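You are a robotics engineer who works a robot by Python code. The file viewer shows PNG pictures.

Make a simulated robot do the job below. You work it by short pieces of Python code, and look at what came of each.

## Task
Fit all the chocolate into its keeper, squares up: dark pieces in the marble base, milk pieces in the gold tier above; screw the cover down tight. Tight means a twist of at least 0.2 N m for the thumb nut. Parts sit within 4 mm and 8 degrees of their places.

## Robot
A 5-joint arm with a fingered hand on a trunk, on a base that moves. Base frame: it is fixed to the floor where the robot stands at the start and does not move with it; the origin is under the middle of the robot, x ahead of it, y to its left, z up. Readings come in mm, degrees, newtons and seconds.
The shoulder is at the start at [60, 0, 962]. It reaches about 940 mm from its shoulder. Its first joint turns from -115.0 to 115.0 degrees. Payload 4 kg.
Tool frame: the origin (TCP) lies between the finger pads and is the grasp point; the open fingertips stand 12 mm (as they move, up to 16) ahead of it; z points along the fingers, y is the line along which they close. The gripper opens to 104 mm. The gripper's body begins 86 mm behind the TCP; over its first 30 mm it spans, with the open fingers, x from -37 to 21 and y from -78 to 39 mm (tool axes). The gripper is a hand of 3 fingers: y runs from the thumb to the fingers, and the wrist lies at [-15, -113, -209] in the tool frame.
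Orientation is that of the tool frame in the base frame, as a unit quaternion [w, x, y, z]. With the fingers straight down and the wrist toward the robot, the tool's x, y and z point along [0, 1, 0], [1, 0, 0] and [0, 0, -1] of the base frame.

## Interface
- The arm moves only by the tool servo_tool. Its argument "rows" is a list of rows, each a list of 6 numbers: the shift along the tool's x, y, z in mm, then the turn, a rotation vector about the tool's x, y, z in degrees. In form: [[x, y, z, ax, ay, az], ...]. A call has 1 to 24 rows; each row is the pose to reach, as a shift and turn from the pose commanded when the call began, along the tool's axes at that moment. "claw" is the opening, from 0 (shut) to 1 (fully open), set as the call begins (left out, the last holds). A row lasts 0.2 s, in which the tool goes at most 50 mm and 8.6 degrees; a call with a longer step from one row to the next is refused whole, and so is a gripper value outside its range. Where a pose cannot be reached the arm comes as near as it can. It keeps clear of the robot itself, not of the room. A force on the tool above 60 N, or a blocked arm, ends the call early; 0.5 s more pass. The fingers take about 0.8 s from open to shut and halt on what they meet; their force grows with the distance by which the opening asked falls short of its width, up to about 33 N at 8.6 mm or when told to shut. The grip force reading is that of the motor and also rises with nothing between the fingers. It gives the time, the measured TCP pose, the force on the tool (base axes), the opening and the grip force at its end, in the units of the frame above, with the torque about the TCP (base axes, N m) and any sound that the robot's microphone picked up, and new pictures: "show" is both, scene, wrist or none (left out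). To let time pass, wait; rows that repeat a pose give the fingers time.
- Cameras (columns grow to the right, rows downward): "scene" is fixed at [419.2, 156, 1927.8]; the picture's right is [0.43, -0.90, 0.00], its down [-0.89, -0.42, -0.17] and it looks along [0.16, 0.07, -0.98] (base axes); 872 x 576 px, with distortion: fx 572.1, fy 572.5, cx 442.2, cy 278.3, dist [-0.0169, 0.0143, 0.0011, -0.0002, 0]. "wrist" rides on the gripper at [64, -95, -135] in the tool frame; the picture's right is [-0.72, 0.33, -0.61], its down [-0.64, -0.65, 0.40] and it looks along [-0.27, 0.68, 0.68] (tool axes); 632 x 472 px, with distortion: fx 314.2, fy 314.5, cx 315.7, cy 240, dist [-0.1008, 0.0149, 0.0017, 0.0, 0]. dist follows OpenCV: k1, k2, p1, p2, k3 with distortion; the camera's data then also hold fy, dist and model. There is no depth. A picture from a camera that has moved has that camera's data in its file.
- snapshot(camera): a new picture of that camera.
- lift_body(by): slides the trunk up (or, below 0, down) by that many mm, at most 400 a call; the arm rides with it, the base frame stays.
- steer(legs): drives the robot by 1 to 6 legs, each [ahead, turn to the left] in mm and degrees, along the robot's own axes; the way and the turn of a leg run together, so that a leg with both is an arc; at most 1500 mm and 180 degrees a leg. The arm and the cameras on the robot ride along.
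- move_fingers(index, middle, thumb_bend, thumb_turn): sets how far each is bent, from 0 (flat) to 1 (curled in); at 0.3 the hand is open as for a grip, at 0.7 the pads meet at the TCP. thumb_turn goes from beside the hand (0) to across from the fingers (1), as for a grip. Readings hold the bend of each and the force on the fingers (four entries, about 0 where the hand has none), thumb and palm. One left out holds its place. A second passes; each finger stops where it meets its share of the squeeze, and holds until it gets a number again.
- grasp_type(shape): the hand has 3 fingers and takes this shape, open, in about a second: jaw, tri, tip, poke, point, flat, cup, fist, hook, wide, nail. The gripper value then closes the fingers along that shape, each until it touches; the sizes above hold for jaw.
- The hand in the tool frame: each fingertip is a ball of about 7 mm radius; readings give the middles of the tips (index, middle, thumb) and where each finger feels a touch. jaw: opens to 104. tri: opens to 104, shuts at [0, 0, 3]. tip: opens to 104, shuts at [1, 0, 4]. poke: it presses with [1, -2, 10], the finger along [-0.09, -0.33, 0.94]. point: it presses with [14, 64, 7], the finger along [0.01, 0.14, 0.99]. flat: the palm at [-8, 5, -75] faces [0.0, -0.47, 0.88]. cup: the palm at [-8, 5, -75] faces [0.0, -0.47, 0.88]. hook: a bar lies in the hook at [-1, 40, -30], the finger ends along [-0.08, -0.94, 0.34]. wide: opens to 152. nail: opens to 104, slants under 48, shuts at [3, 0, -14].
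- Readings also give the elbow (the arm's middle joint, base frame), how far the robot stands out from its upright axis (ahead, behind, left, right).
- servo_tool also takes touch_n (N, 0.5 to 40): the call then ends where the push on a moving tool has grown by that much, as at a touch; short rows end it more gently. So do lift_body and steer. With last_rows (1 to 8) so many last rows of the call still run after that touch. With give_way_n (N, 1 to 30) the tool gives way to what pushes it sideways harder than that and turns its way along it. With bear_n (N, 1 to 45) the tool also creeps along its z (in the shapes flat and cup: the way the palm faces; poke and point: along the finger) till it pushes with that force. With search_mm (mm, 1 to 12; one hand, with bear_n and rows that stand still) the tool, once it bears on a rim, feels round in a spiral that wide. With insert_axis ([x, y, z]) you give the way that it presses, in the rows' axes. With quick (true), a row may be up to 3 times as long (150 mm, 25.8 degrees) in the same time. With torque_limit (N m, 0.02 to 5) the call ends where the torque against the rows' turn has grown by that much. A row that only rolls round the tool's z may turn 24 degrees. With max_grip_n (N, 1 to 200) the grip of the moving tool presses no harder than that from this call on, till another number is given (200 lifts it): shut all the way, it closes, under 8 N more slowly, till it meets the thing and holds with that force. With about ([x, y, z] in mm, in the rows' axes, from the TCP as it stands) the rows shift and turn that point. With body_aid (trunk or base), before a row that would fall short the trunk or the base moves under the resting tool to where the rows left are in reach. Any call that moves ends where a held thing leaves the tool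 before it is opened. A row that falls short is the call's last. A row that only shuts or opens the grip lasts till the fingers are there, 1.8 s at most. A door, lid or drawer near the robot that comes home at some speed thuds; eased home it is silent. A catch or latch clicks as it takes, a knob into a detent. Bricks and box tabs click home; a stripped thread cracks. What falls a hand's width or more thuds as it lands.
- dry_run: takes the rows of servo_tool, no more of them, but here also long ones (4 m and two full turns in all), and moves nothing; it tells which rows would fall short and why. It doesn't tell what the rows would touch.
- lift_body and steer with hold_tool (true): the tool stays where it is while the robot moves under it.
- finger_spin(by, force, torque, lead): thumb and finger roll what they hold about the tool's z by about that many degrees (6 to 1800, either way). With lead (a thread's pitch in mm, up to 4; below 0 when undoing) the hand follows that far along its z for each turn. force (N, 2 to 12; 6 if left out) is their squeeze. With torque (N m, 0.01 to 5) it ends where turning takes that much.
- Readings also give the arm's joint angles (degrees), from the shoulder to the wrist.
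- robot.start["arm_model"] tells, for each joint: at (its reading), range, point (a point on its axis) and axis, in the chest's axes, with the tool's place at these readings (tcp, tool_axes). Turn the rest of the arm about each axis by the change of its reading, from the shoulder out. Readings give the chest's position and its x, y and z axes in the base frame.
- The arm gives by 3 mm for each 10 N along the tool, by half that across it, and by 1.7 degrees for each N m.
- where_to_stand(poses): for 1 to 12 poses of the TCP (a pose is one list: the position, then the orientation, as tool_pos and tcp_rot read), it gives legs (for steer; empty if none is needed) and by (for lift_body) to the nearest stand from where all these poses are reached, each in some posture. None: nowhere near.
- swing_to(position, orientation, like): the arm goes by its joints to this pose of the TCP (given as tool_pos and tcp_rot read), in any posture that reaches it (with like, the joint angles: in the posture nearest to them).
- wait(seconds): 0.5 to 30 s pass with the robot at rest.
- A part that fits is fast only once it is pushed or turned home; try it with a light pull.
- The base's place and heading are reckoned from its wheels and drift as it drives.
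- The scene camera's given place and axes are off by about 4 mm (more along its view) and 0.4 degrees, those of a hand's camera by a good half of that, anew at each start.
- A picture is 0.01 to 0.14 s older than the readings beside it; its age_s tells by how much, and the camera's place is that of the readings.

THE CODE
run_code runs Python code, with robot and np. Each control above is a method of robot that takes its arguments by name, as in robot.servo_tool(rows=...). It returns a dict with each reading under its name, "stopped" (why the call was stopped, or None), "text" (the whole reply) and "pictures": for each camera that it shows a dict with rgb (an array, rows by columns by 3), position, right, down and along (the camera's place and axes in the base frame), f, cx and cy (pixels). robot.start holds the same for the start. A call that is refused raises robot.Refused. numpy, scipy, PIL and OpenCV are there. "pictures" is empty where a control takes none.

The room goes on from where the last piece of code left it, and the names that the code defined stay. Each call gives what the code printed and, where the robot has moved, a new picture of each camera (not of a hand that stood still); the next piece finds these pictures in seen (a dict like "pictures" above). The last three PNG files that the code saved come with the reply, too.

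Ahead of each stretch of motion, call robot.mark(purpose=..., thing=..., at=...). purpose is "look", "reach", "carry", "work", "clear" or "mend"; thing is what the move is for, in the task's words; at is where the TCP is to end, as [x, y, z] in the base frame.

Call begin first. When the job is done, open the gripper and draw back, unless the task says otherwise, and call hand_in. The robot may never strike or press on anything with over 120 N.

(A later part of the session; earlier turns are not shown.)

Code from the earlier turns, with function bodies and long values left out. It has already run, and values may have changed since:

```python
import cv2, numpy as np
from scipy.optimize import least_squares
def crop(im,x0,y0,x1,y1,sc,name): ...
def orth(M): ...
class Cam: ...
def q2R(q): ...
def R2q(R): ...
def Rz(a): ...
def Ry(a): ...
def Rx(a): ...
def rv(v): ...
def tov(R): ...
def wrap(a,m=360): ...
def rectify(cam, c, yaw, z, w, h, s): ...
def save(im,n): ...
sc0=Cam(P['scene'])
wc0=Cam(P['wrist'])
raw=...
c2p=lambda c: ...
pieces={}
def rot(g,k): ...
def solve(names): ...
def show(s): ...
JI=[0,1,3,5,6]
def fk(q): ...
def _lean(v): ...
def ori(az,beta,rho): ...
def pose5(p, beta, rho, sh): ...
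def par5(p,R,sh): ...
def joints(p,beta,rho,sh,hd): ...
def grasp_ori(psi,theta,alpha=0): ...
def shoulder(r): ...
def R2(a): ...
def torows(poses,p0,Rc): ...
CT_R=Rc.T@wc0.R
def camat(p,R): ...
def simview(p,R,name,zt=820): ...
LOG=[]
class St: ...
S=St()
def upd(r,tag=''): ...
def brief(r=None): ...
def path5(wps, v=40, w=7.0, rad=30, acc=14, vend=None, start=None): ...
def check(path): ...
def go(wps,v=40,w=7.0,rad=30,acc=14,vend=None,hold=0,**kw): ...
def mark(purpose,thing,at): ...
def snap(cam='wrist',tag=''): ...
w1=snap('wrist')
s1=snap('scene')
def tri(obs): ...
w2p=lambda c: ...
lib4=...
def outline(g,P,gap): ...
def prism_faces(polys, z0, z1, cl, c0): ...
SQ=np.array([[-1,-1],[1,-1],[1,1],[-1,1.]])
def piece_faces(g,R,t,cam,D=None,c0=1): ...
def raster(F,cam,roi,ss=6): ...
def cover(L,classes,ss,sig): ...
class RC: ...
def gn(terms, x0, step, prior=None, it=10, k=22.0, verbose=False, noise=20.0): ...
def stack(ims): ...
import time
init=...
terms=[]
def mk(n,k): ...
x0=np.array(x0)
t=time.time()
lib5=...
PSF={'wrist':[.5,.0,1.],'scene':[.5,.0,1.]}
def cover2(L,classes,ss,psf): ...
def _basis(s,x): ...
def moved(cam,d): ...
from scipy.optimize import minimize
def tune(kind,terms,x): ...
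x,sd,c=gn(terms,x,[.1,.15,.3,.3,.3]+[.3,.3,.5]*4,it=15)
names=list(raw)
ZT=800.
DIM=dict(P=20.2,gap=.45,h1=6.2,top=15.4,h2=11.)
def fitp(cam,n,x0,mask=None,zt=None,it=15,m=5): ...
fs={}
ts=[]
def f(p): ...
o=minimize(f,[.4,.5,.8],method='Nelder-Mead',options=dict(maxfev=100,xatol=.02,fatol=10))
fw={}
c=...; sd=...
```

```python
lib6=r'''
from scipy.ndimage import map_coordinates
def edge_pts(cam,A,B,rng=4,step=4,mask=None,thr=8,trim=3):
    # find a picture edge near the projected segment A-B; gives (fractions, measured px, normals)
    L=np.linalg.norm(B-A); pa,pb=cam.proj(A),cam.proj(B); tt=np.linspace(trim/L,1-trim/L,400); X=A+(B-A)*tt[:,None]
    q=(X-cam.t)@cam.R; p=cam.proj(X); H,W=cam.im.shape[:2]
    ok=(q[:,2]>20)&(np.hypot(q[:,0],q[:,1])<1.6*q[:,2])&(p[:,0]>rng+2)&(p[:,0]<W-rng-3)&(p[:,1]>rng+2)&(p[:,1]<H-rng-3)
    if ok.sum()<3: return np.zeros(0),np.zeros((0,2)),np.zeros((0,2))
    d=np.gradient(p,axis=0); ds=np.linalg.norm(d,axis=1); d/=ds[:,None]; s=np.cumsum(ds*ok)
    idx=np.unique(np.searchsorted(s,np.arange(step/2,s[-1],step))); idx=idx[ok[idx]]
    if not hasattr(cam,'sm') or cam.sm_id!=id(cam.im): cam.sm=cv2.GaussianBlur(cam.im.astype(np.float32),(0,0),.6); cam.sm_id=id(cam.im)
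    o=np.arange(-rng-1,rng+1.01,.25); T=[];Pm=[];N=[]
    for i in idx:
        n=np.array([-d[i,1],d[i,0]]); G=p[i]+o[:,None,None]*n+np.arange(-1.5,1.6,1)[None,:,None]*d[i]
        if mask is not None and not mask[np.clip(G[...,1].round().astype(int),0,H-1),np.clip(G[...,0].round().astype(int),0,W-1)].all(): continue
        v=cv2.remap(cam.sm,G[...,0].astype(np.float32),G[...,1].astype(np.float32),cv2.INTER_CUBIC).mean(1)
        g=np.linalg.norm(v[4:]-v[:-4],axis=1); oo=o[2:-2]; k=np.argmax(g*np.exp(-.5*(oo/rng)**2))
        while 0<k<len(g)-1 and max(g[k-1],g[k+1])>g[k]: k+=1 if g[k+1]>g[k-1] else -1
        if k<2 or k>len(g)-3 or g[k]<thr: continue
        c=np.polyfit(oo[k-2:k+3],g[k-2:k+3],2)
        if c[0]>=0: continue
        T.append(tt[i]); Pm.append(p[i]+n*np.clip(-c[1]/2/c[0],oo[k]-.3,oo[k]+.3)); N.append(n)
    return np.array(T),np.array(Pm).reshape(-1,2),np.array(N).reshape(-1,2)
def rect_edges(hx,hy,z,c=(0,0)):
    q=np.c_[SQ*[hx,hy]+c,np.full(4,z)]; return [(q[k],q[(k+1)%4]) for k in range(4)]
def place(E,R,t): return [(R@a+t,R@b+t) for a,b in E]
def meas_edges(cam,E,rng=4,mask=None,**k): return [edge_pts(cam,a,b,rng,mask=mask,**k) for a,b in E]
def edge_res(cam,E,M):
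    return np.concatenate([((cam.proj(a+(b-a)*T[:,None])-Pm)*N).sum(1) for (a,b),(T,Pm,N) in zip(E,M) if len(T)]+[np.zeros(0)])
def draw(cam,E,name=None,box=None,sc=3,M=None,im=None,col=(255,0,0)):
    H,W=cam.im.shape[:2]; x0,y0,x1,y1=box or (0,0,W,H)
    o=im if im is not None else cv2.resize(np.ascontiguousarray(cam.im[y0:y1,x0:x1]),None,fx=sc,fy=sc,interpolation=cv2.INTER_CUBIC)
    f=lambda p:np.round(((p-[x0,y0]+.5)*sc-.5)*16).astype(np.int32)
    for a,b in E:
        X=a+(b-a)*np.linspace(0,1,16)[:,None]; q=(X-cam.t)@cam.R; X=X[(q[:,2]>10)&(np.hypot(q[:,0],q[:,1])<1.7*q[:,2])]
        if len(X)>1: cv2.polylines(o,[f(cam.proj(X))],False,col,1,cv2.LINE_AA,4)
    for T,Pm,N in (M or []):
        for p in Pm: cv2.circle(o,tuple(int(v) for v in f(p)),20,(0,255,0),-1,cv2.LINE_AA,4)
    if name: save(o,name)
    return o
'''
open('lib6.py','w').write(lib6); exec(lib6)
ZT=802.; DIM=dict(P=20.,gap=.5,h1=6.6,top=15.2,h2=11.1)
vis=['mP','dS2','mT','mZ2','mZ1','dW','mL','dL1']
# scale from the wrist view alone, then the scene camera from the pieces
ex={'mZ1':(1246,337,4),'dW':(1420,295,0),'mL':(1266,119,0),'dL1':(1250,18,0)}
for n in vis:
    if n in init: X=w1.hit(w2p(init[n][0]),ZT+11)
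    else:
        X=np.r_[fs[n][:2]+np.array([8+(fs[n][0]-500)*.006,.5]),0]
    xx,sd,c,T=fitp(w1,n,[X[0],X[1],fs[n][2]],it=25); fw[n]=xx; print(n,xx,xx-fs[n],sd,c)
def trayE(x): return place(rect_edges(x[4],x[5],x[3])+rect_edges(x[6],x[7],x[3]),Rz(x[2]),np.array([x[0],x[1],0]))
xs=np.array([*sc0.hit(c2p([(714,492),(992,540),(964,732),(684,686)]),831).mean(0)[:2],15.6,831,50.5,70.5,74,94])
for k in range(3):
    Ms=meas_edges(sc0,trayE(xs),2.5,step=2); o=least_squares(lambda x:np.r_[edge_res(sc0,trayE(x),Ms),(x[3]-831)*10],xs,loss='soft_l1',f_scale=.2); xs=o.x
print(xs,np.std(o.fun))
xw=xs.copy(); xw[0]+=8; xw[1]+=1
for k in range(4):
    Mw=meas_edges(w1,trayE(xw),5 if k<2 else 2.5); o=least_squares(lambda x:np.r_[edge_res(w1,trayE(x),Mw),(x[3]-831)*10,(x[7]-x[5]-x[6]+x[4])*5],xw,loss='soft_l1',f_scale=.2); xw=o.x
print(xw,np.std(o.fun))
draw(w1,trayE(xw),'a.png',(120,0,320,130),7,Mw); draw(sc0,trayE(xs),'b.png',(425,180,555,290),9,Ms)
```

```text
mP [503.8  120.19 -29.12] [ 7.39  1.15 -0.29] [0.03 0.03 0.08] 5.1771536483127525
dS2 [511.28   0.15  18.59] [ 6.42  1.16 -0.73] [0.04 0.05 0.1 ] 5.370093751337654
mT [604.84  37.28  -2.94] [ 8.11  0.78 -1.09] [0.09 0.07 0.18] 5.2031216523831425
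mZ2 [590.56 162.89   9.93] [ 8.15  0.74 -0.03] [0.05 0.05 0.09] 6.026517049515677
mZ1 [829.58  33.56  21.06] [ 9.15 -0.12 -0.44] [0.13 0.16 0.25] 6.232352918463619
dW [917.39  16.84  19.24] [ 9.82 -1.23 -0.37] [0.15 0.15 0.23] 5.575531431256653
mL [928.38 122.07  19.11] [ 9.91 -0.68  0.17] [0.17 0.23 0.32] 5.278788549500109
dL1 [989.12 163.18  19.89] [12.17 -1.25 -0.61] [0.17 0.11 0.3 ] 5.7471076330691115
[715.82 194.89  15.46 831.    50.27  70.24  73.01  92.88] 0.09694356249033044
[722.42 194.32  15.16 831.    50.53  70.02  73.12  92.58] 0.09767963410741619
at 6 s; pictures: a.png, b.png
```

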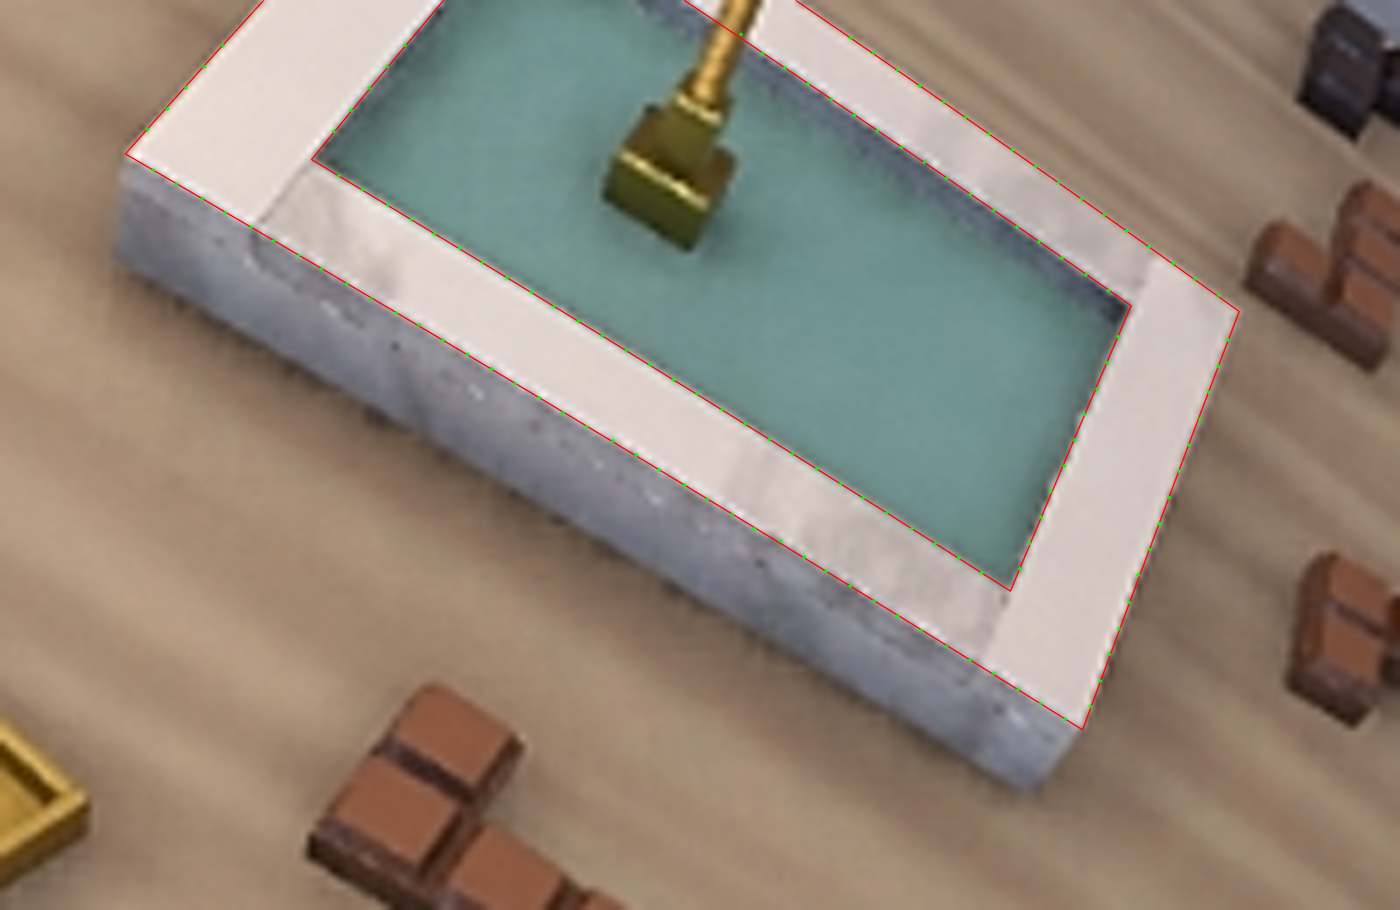

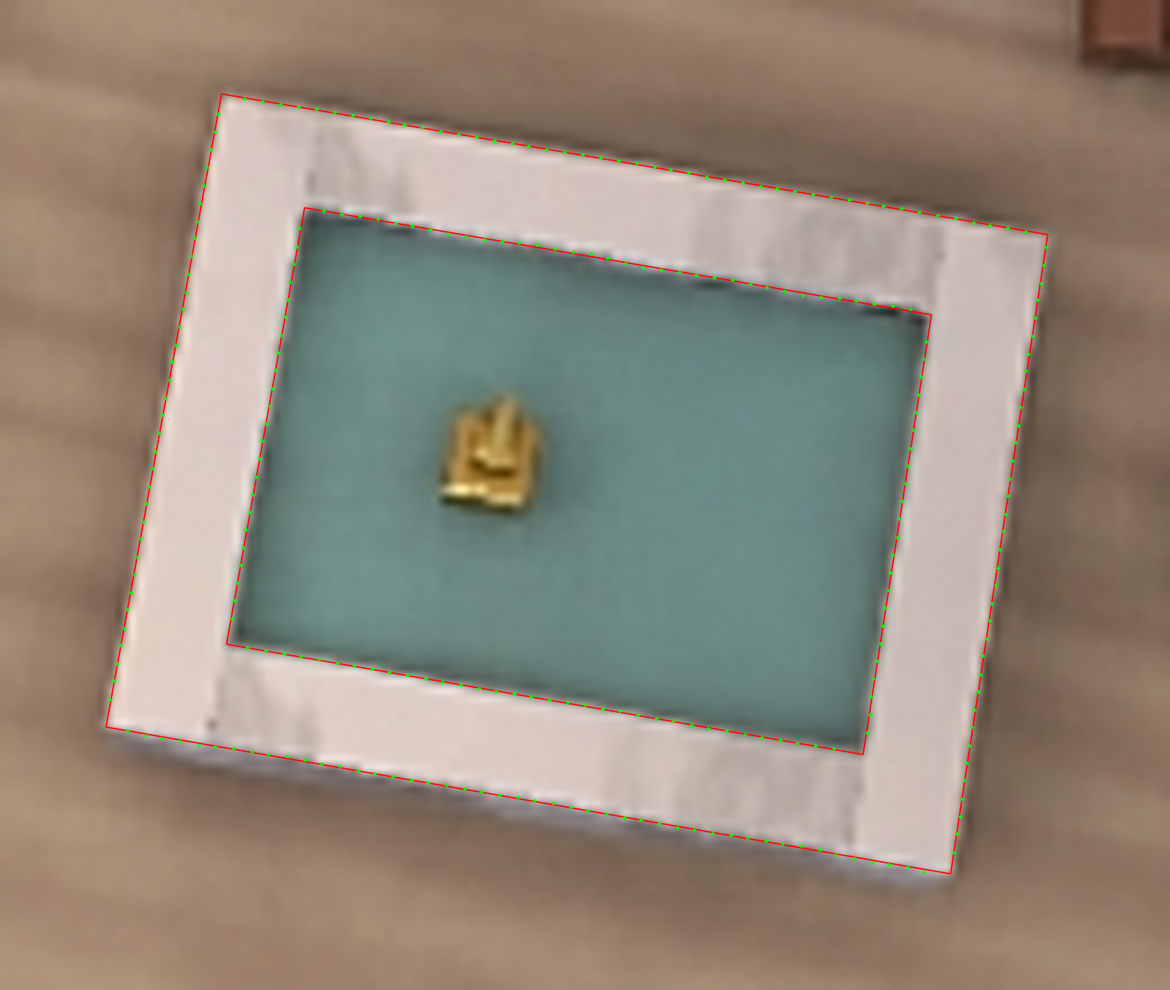

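```python
def cellpts(n,x,zt): return np.c_[pieces[n]['g']*20.@R2(x[2]).T+x[:2],np.full(len(pieces[n]['g']),zt+8)]
obsS={n:sc0.proj(cellpts(n,fs[n],800.)) for n in names}
obsW={n:w1.proj(cellpts(n,fw[n],802.)) for n in vis}
def unpack(x): return x[:6],x[6:12],x[12],x[13:21],{n:x[21+3*i:24+3*i] for i,n in enumerate(names)}
def resid(x):
    ds,dw,zt,tx,pp=unpack(x); cs=moved(sc0,ds); cw=moved(w1,dw); r=[ds[:3]/4,ds[3:]/.4,dw[:3]/1.5,dw[3:]/.2]
    for n in names: r.append((cs.proj(cellpts(n,pp[n],zt))-obsS[n]).ravel()/.15)
    for n in vis: r.append((cw.proj(cellpts(n,pp[n],zt))-obsW[n]).ravel()/.2)
    r+=[edge_res(cs,trayE(tx),Ms)/.4,edge_res(cw,trayE(tx),Mw)/.3]
    return np.concatenate(r)
x0=np.r_[np.zeros(12),802,xw,np.concatenate([fs[n]+[7,0,0] for n in names])]
o=least_squares(resid,x0,loss='soft_l1'); ds,dw,zt,tx,pp=unpack(o.x); sd=np.sqrt(np.diag(np.linalg.inv(o.jac.T@o.jac)))
print(ds,dw,zt,tx,np.std(o.fun)); print(sd[:21])
scC=moved(sc0,ds); w1C=moved(w1,dw); ZT=zt; TX=tx.copy()
for n in names: pieces[n]['x']=pp[n].copy(); print(n,pp[n])
print('table',[scC.hit(np.array(u,float),ZT)[:2] for u in [(582,429),(631,136),(0,301),(130,38)]])
tb=np.array([scC.hit(np.array(u,float),ZT)[:2] for u in [(582,429),(631,136),(0,301),(130,38)]]); TY=np.degrees(np.arctan2(*(tb[2]-tb[0])[::-1]))-90; print(TY,tb@R2(TY))
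# post
Rt=Rz(TX[2]); ct=np.array([TX[0],TX[1],0]); pc=ct+Rt@[0,20,0]
E=place(rect_edges(TX[4],TX[5],TX[3]-8)+rect_edges(TX[6],TX[7],ZT)+rect_edges(9.5,9.5,TX[3]-8,(0,20))+rect_edges(9.5,9.5,TX[3]+5,(0,20))+rect_edges(5,5,TX[3]+20,(0,20)),Rt,ct)
draw(w1C,E,'a.png',(120,0,320,130),7)
for z in (860,870,880,890,900): print(z,scC.proj(pc+[0,0,z]))
print((np.array([507,400])+.5)/9-.5+[425,180])
```

```text
[ 3.42  1.64  1.12 -0.   -0.14 -0.25] [-0.38 -0.22 -0.15  0.01  0.2   0.06] 801.3350299935267 [723.53 195.47  15.19 827.39  50.57  70.6   73.39  93.26] 0.3227886112371583
[3.62 3.16 2.06 0.17 0.19 0.2  1.54 1.48 1.44 0.07 0.06 0.2  1.68 1.75 2.04 0.21 1.68 0.12 0.15 0.15 0.17]
dI [849.68 458.02 -28.09]
dF [796.77 417.22 -24.53]
dX [858.8  300.05  10.21]
dL1 [983.72 163.46  20.21]
dW [913.47  17.46  19.35]
dL2 [657.68 433.33  18.08]
dS1 [410.91 383.05  40.98]
dS2 [510.02   0.18  18.81]
mS1 [608.1  575.43   3.34]
mS2 [712.57 399.21  20.86]
mI [498.88 444.35 -25.34]
mL [924.74 122.2   18.86]
mZ1 [826.3   33.72  21.24]
mZ2 [588.66 162.94   9.87]
mT [602.65  37.39  -2.47]
mP [502.29 120.24 -29.06]
table [array([ 454.28, -124.84]), array([1049.17,   12.92]), array([ 187.37, 1020.96]), array([ 795.57, 1083.16])]
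13.113027903255201 [[ 414.12 -224.65]
 [1024.74 -225.44]
 [ 414.12  951.83]
 [1020.56  874.42]]
860 [480.21 226.6 ]
870 [480.56 225.22]
880 [480.91 223.81]
890 [481.27 222.38]
900 [481.63 220.92]
[480.89 224.  ]
at 6 s; pictures: a.png
```

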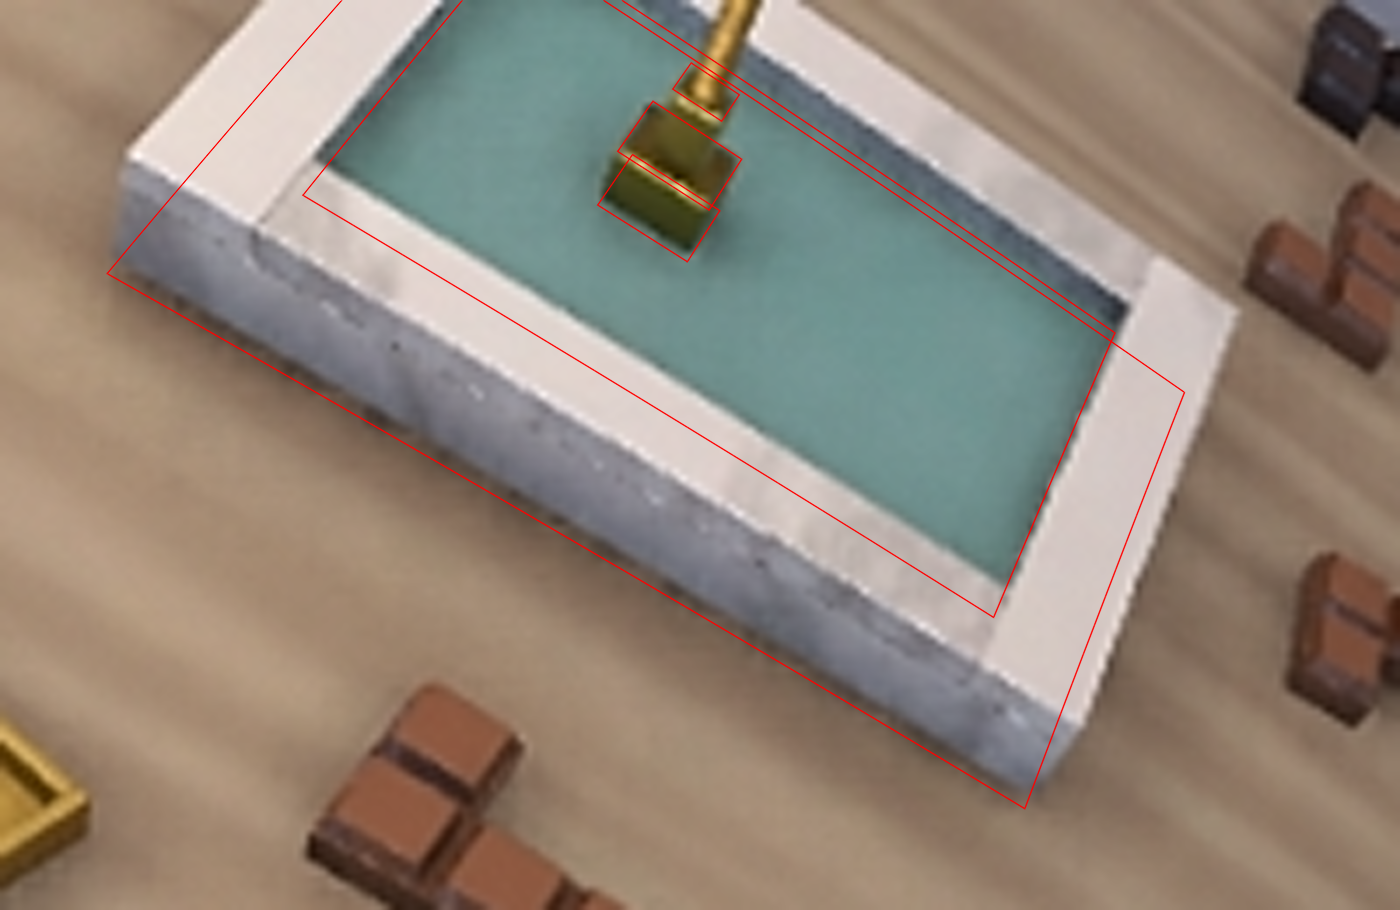

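```python
CT_t=np.array([62.6,-94.2,-135.6]); ct=camat(np.zeros(3),np.eye(3)); ct.im=w1.im
E=[]
for y in range(-70,71,10): E.append((np.array([0,y,-90.]),np.array([0,y,20.])))
for z in range(-90,21,10): E.append((np.array([0,-70.,z]),np.array([0,70.,z])))
o=draw(ct,E,None,(230,130,490,410),5,col=(255,255,0))
o=draw(ct,[(np.array([0,0,-90.]),np.array([0,0,20.])),(np.array([0,-70,0.]),np.array([0,70,0.]))],None,(230,130,490,410),5,im=o)
for t_ in S.r['fingertips']:
    p=(ct.proj(np.array(t_))-[230,130]+.5)*5; r=7*ct.f/((np.array(t_)-ct.t)@ct.R[:,2])*5; cv2.circle(o,tuple(p.round().astype(int).tolist()),int(r),(0,255,0),1)
save(o,'a.png'); crop(w1.im,230,130,490,410,5,'b.png')
crop(s1.im,290,90,390,195,10,'c.png')
```

```text
at 6 s; pictures: a.png, b.png, c.png
```

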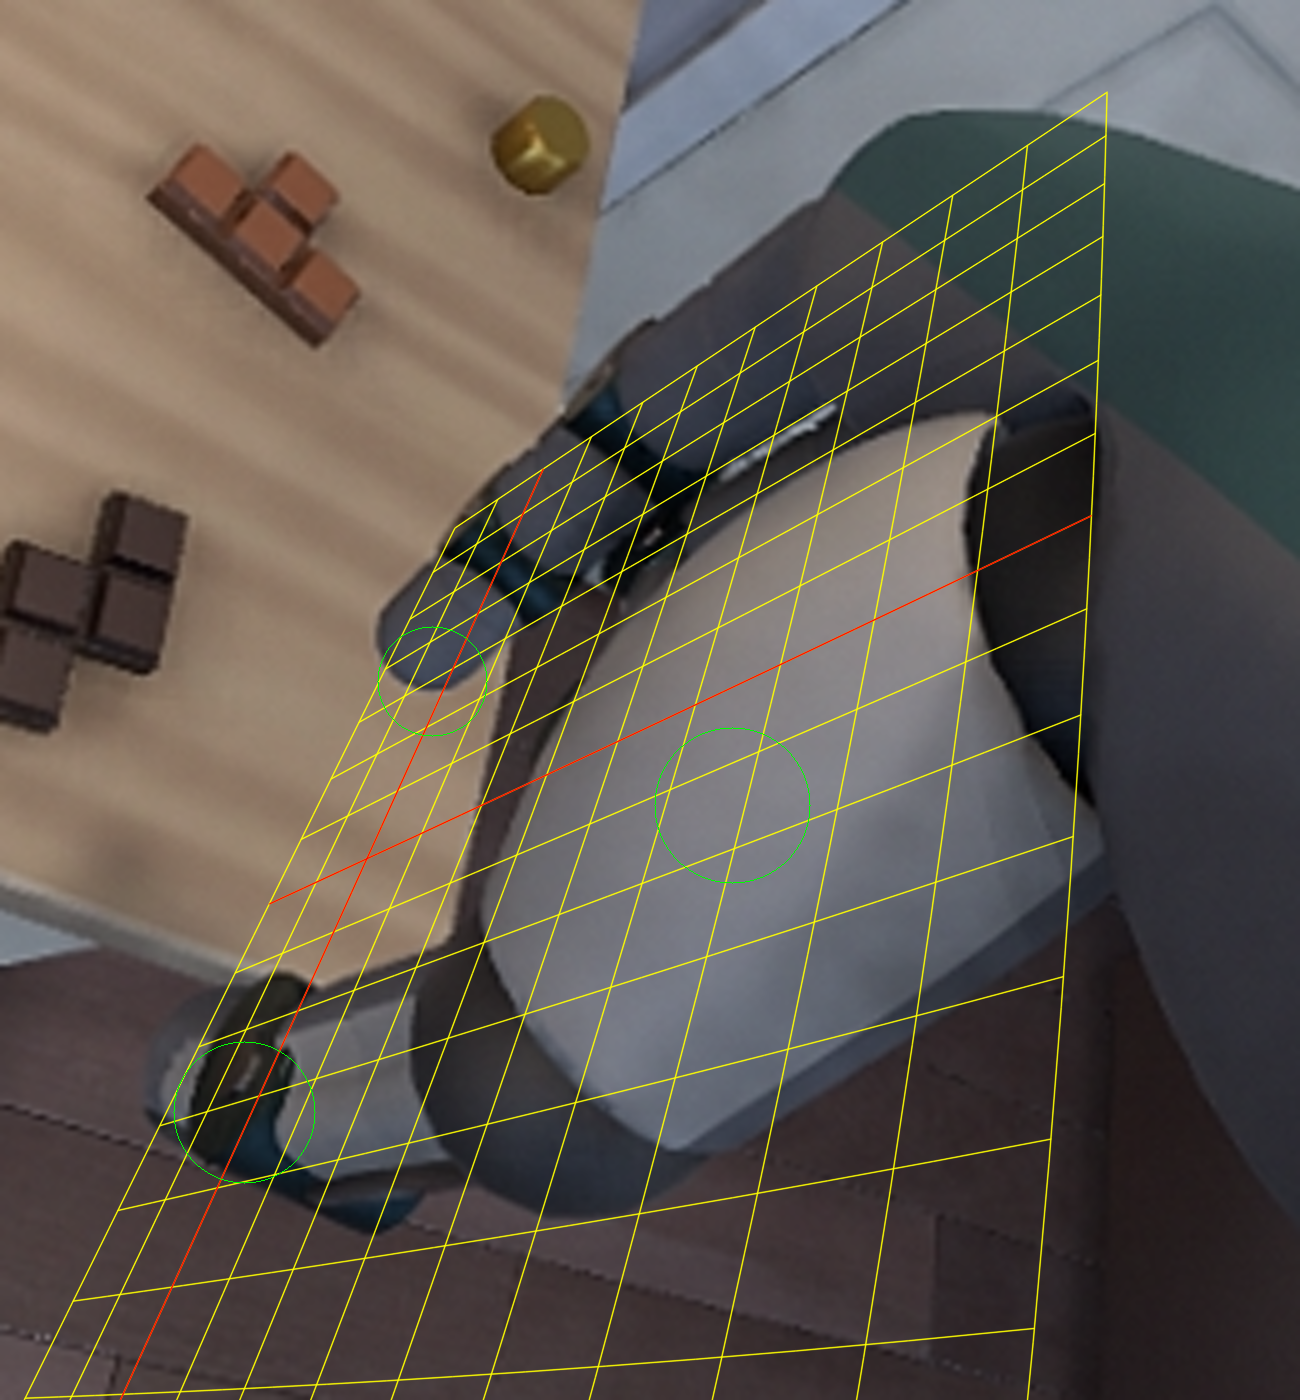

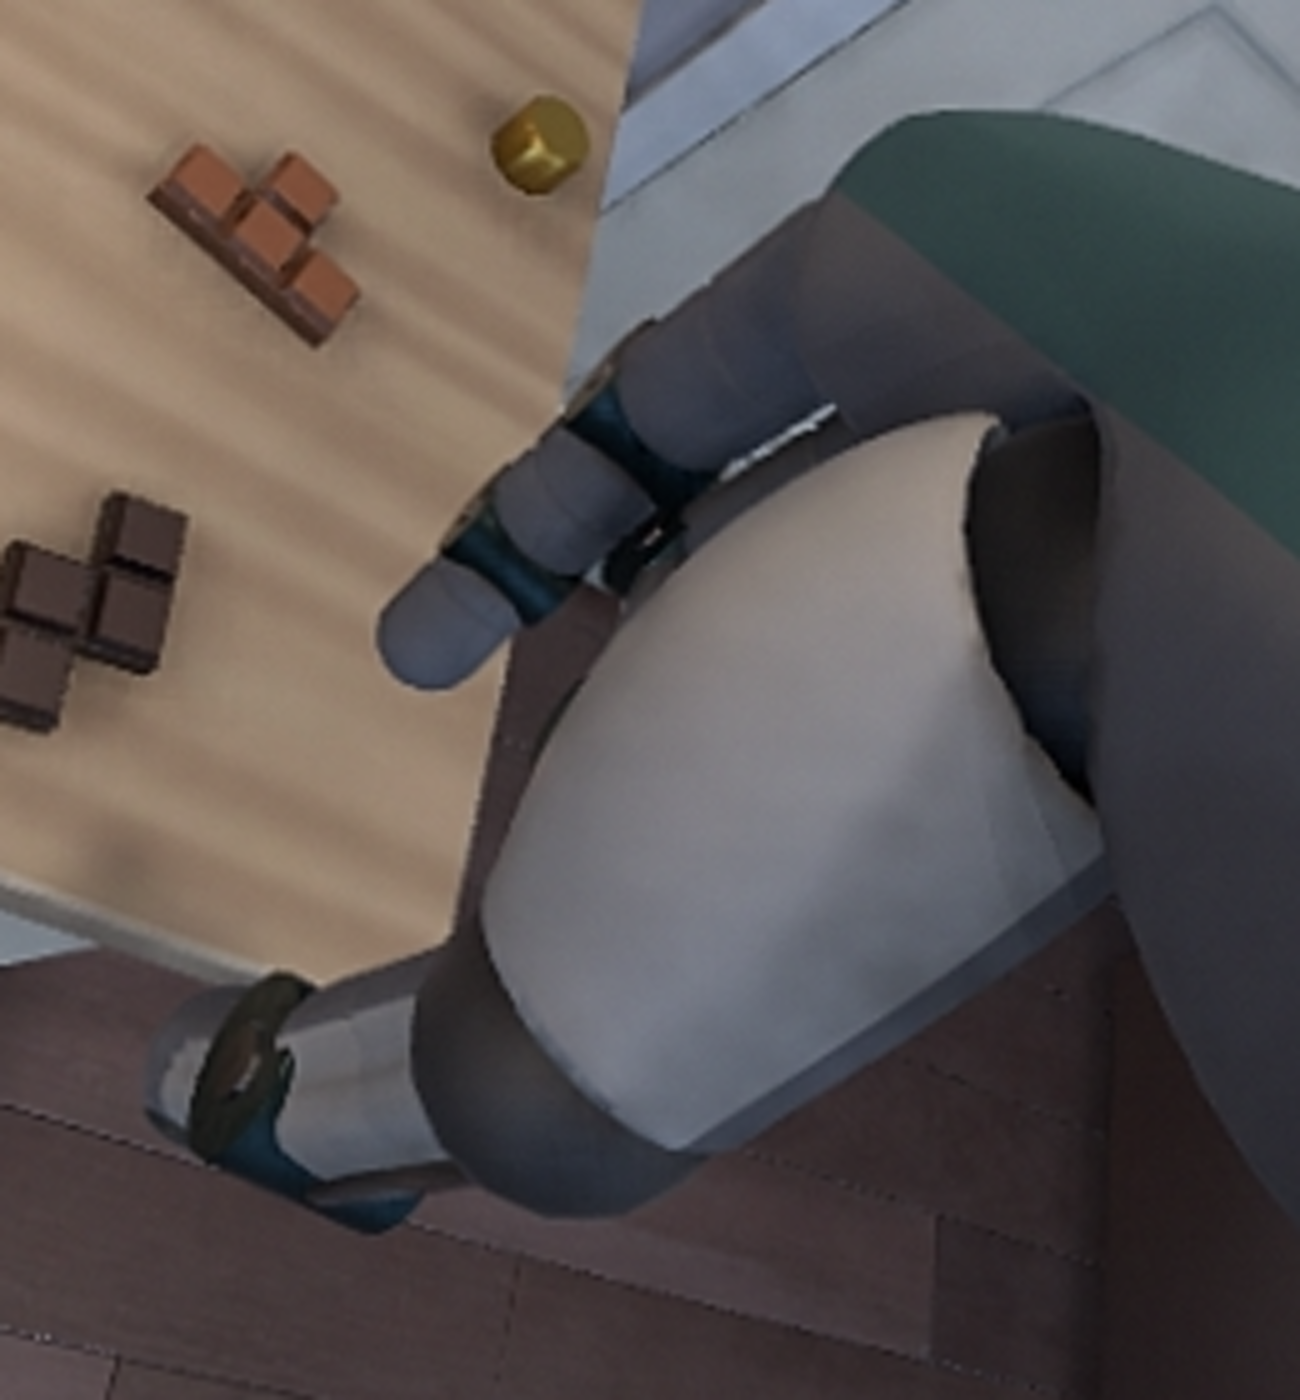

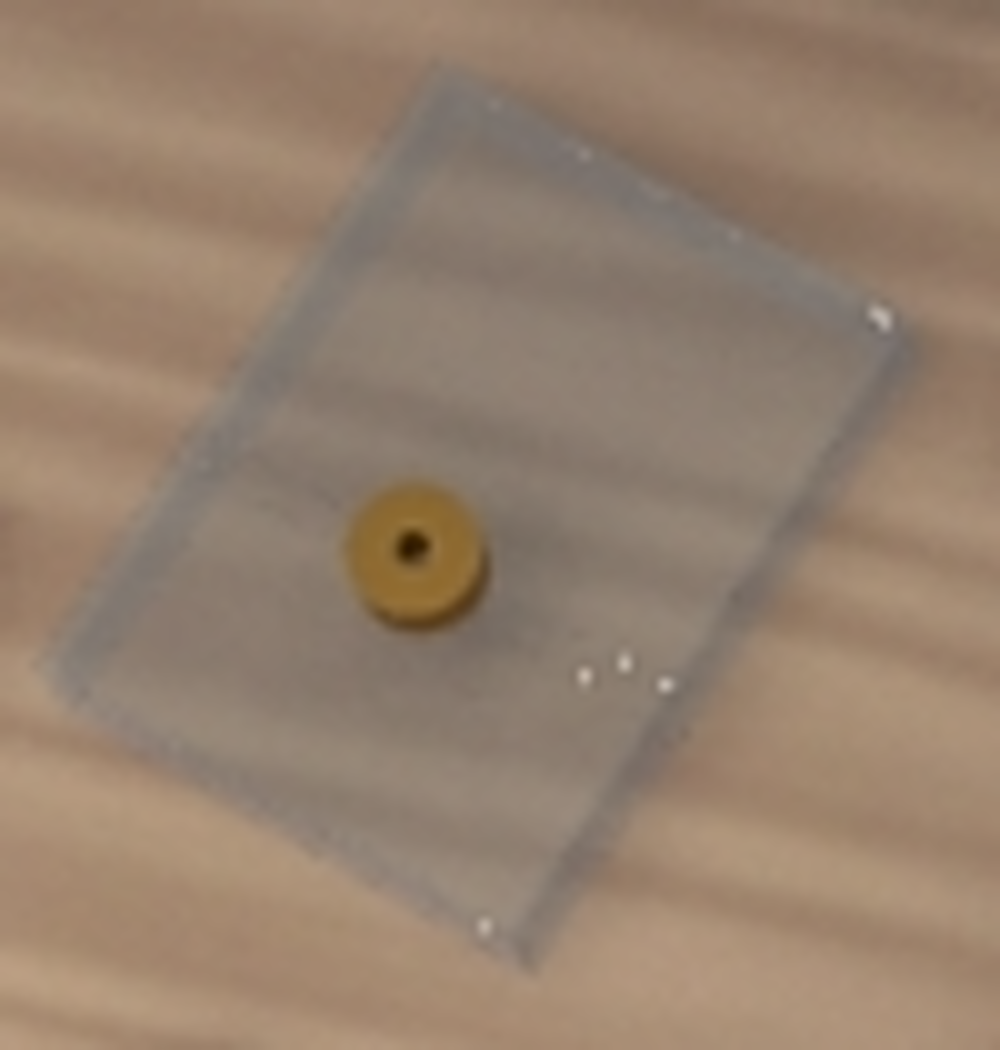

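```python
def circ_pts(im,c,r,a0,a1,rng=3):
    sm=cv2.GaussianBlur(im.astype(np.float32),(0,0),.6); out=[]; o=np.arange(-rng,rng+.01,.25)
    for a in np.radians(np.arange(a0,a1,8)):
        n=np.array([np.cos(a),np.sin(a)]); G=np.array(c)+(r+o)[:,None]*n
        v=cv2.remap(sm,G[None,:,0].astype(np.float32),G[None,:,1].astype(np.float32),cv2.INTER_CUBIC)[0]
        g=np.linalg.norm(v[4:]-v[:-4],axis=1); k=np.argmax(g)
        if 0<k<len(g)-1:
            d=(g[k-1]-g[k+1])/2/(g[k-1]-2*g[k]+g[k+1]); out.append(np.array(c)+(r+o[k+2]+d*.25)*n)
    return np.array(out)
def view_tips(c,tips,box,name,cam,pts=None,sc=8):
    o=draw(cam,[],None,box,sc); o=cv2.resize(np.ascontiguousarray(c.im[box[1]:box[3],box[0]:box[2]]),None,fx=sc,fy=sc,interpolation=cv2.INTER_CUBIC)
    o=(255*(o/255.)**.7).astype(np.uint8)
    for t_ in tips:
        t_=np.array(t_); d=t_-cam.t; d/=np.linalg.norm(d); u=np.cross(d,[0,0,1.]); u/=np.linalg.norm(u); v=np.cross(d,u); a=np.linspace(0,6.3,50)[:,None]
        p=(cam.proj(t_+7*(np.cos(a)*u+np.sin(a)*v))-box[:2]+.5)*sc; cv2.polylines(o,[p.round().astype(np.int32)],False,(0,255,0),1)
    for P_ in (pts or []):
        for p in P_: cv2.circle(o,tuple(((p-box[:2]+.5)*sc).round().astype(int).tolist()),2,(255,0,0),-1)
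    save(o,name)
tp0=LOG[0][1]['fingertips']; tp1=LOG[-1][1]['fingertips']
obsB=[(tp1[0],circ_pts(w1.im,(316.1,256.2),11,60,230)),(tp1[2],circ_pts(w1.im,(273,341.5),14.5,130,270)),
      (tp0[0],circ_pts(wc0.im,(324.5,222.5),9.7,70,220)),(tp0[1],circ_pts(wc0.im,(341,239),9.7,60,210)),(tp0[2],circ_pts(wc0.im,(250,405),16,170,250))]
view_tips(wc0,tp0,(215,190,385,440),'a.png',ct,[b for a,b in obsB[2:]],6); view_tips(w1,tp1,(240,220,360,390),'b.png',ct,[b for a,b in obsB[:2]])
def rb(x):
    c=moved(ct,x); r=[x[:3]/3,x[3:6]/.3]
    for t_,p in obsB:
        d=c.ray(p); d/=np.linalg.norm(d,axis=1)[:,None]; r.append((np.linalg.norm(np.cross(d,np.array(t_)-c.t),axis=1)-x[6])/.5)
    return np.concatenate(r)
o=least_squares(rb,np.r_[np.zeros(6),7],loss='soft_l1'); print(o.x,np.std(o.fun[6:])*.5)
k=6
for t_,p in obsB: print(t_,np.round(o.fun[k:k+len(p)]*.5,1)); k+=len(p)
```

```text
[-7.22 -0.72  4.85  0.25  0.36 -0.51  7.1 ] 0.6489390712667785
[0.0, 29.9, 4.2] [-0.1 -0.   0.  -0.1 -0.1 -0.1 -0.1 -0.1 -0.1 -0.  -0.1 -0.2 -0.2 -0.3 -0.2 -0.3 -0.4 -0.4 -0.4 -0.6 -0.7 -0.7]
[-0.5, -31.0, 2.8] [ 0.6  1.   0.1 -0.2  1.   1.   0.9  0.2  0.2  0.4  0.4  0.3  0.3  1.3  0.5]
[5.5, 58.4, 3.1] [0.1 0.  0.  0.2 0.2 0.5 0.5 0.4 0.4 0.5 0.6 0.5 0.6 0.4 0.2 0.2 1.1 0.  0.2]
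[-11.1, 58.1, 4.6] [-0.  -0.  -0.1 -0.2 -0.2 -0.2 -0.1 -0.3 -0.2 -0.3 -0.3 -0.5  0.2 -0.2 -0.4 -0.4 -0.7 -0.5 -0.1]
[-0.2, -58.8, 2.0] [ 0.4 -0.7 -0.3 -0.2 -3.1 -3.1]
at 6 s; pictures: a.png, b.png
```

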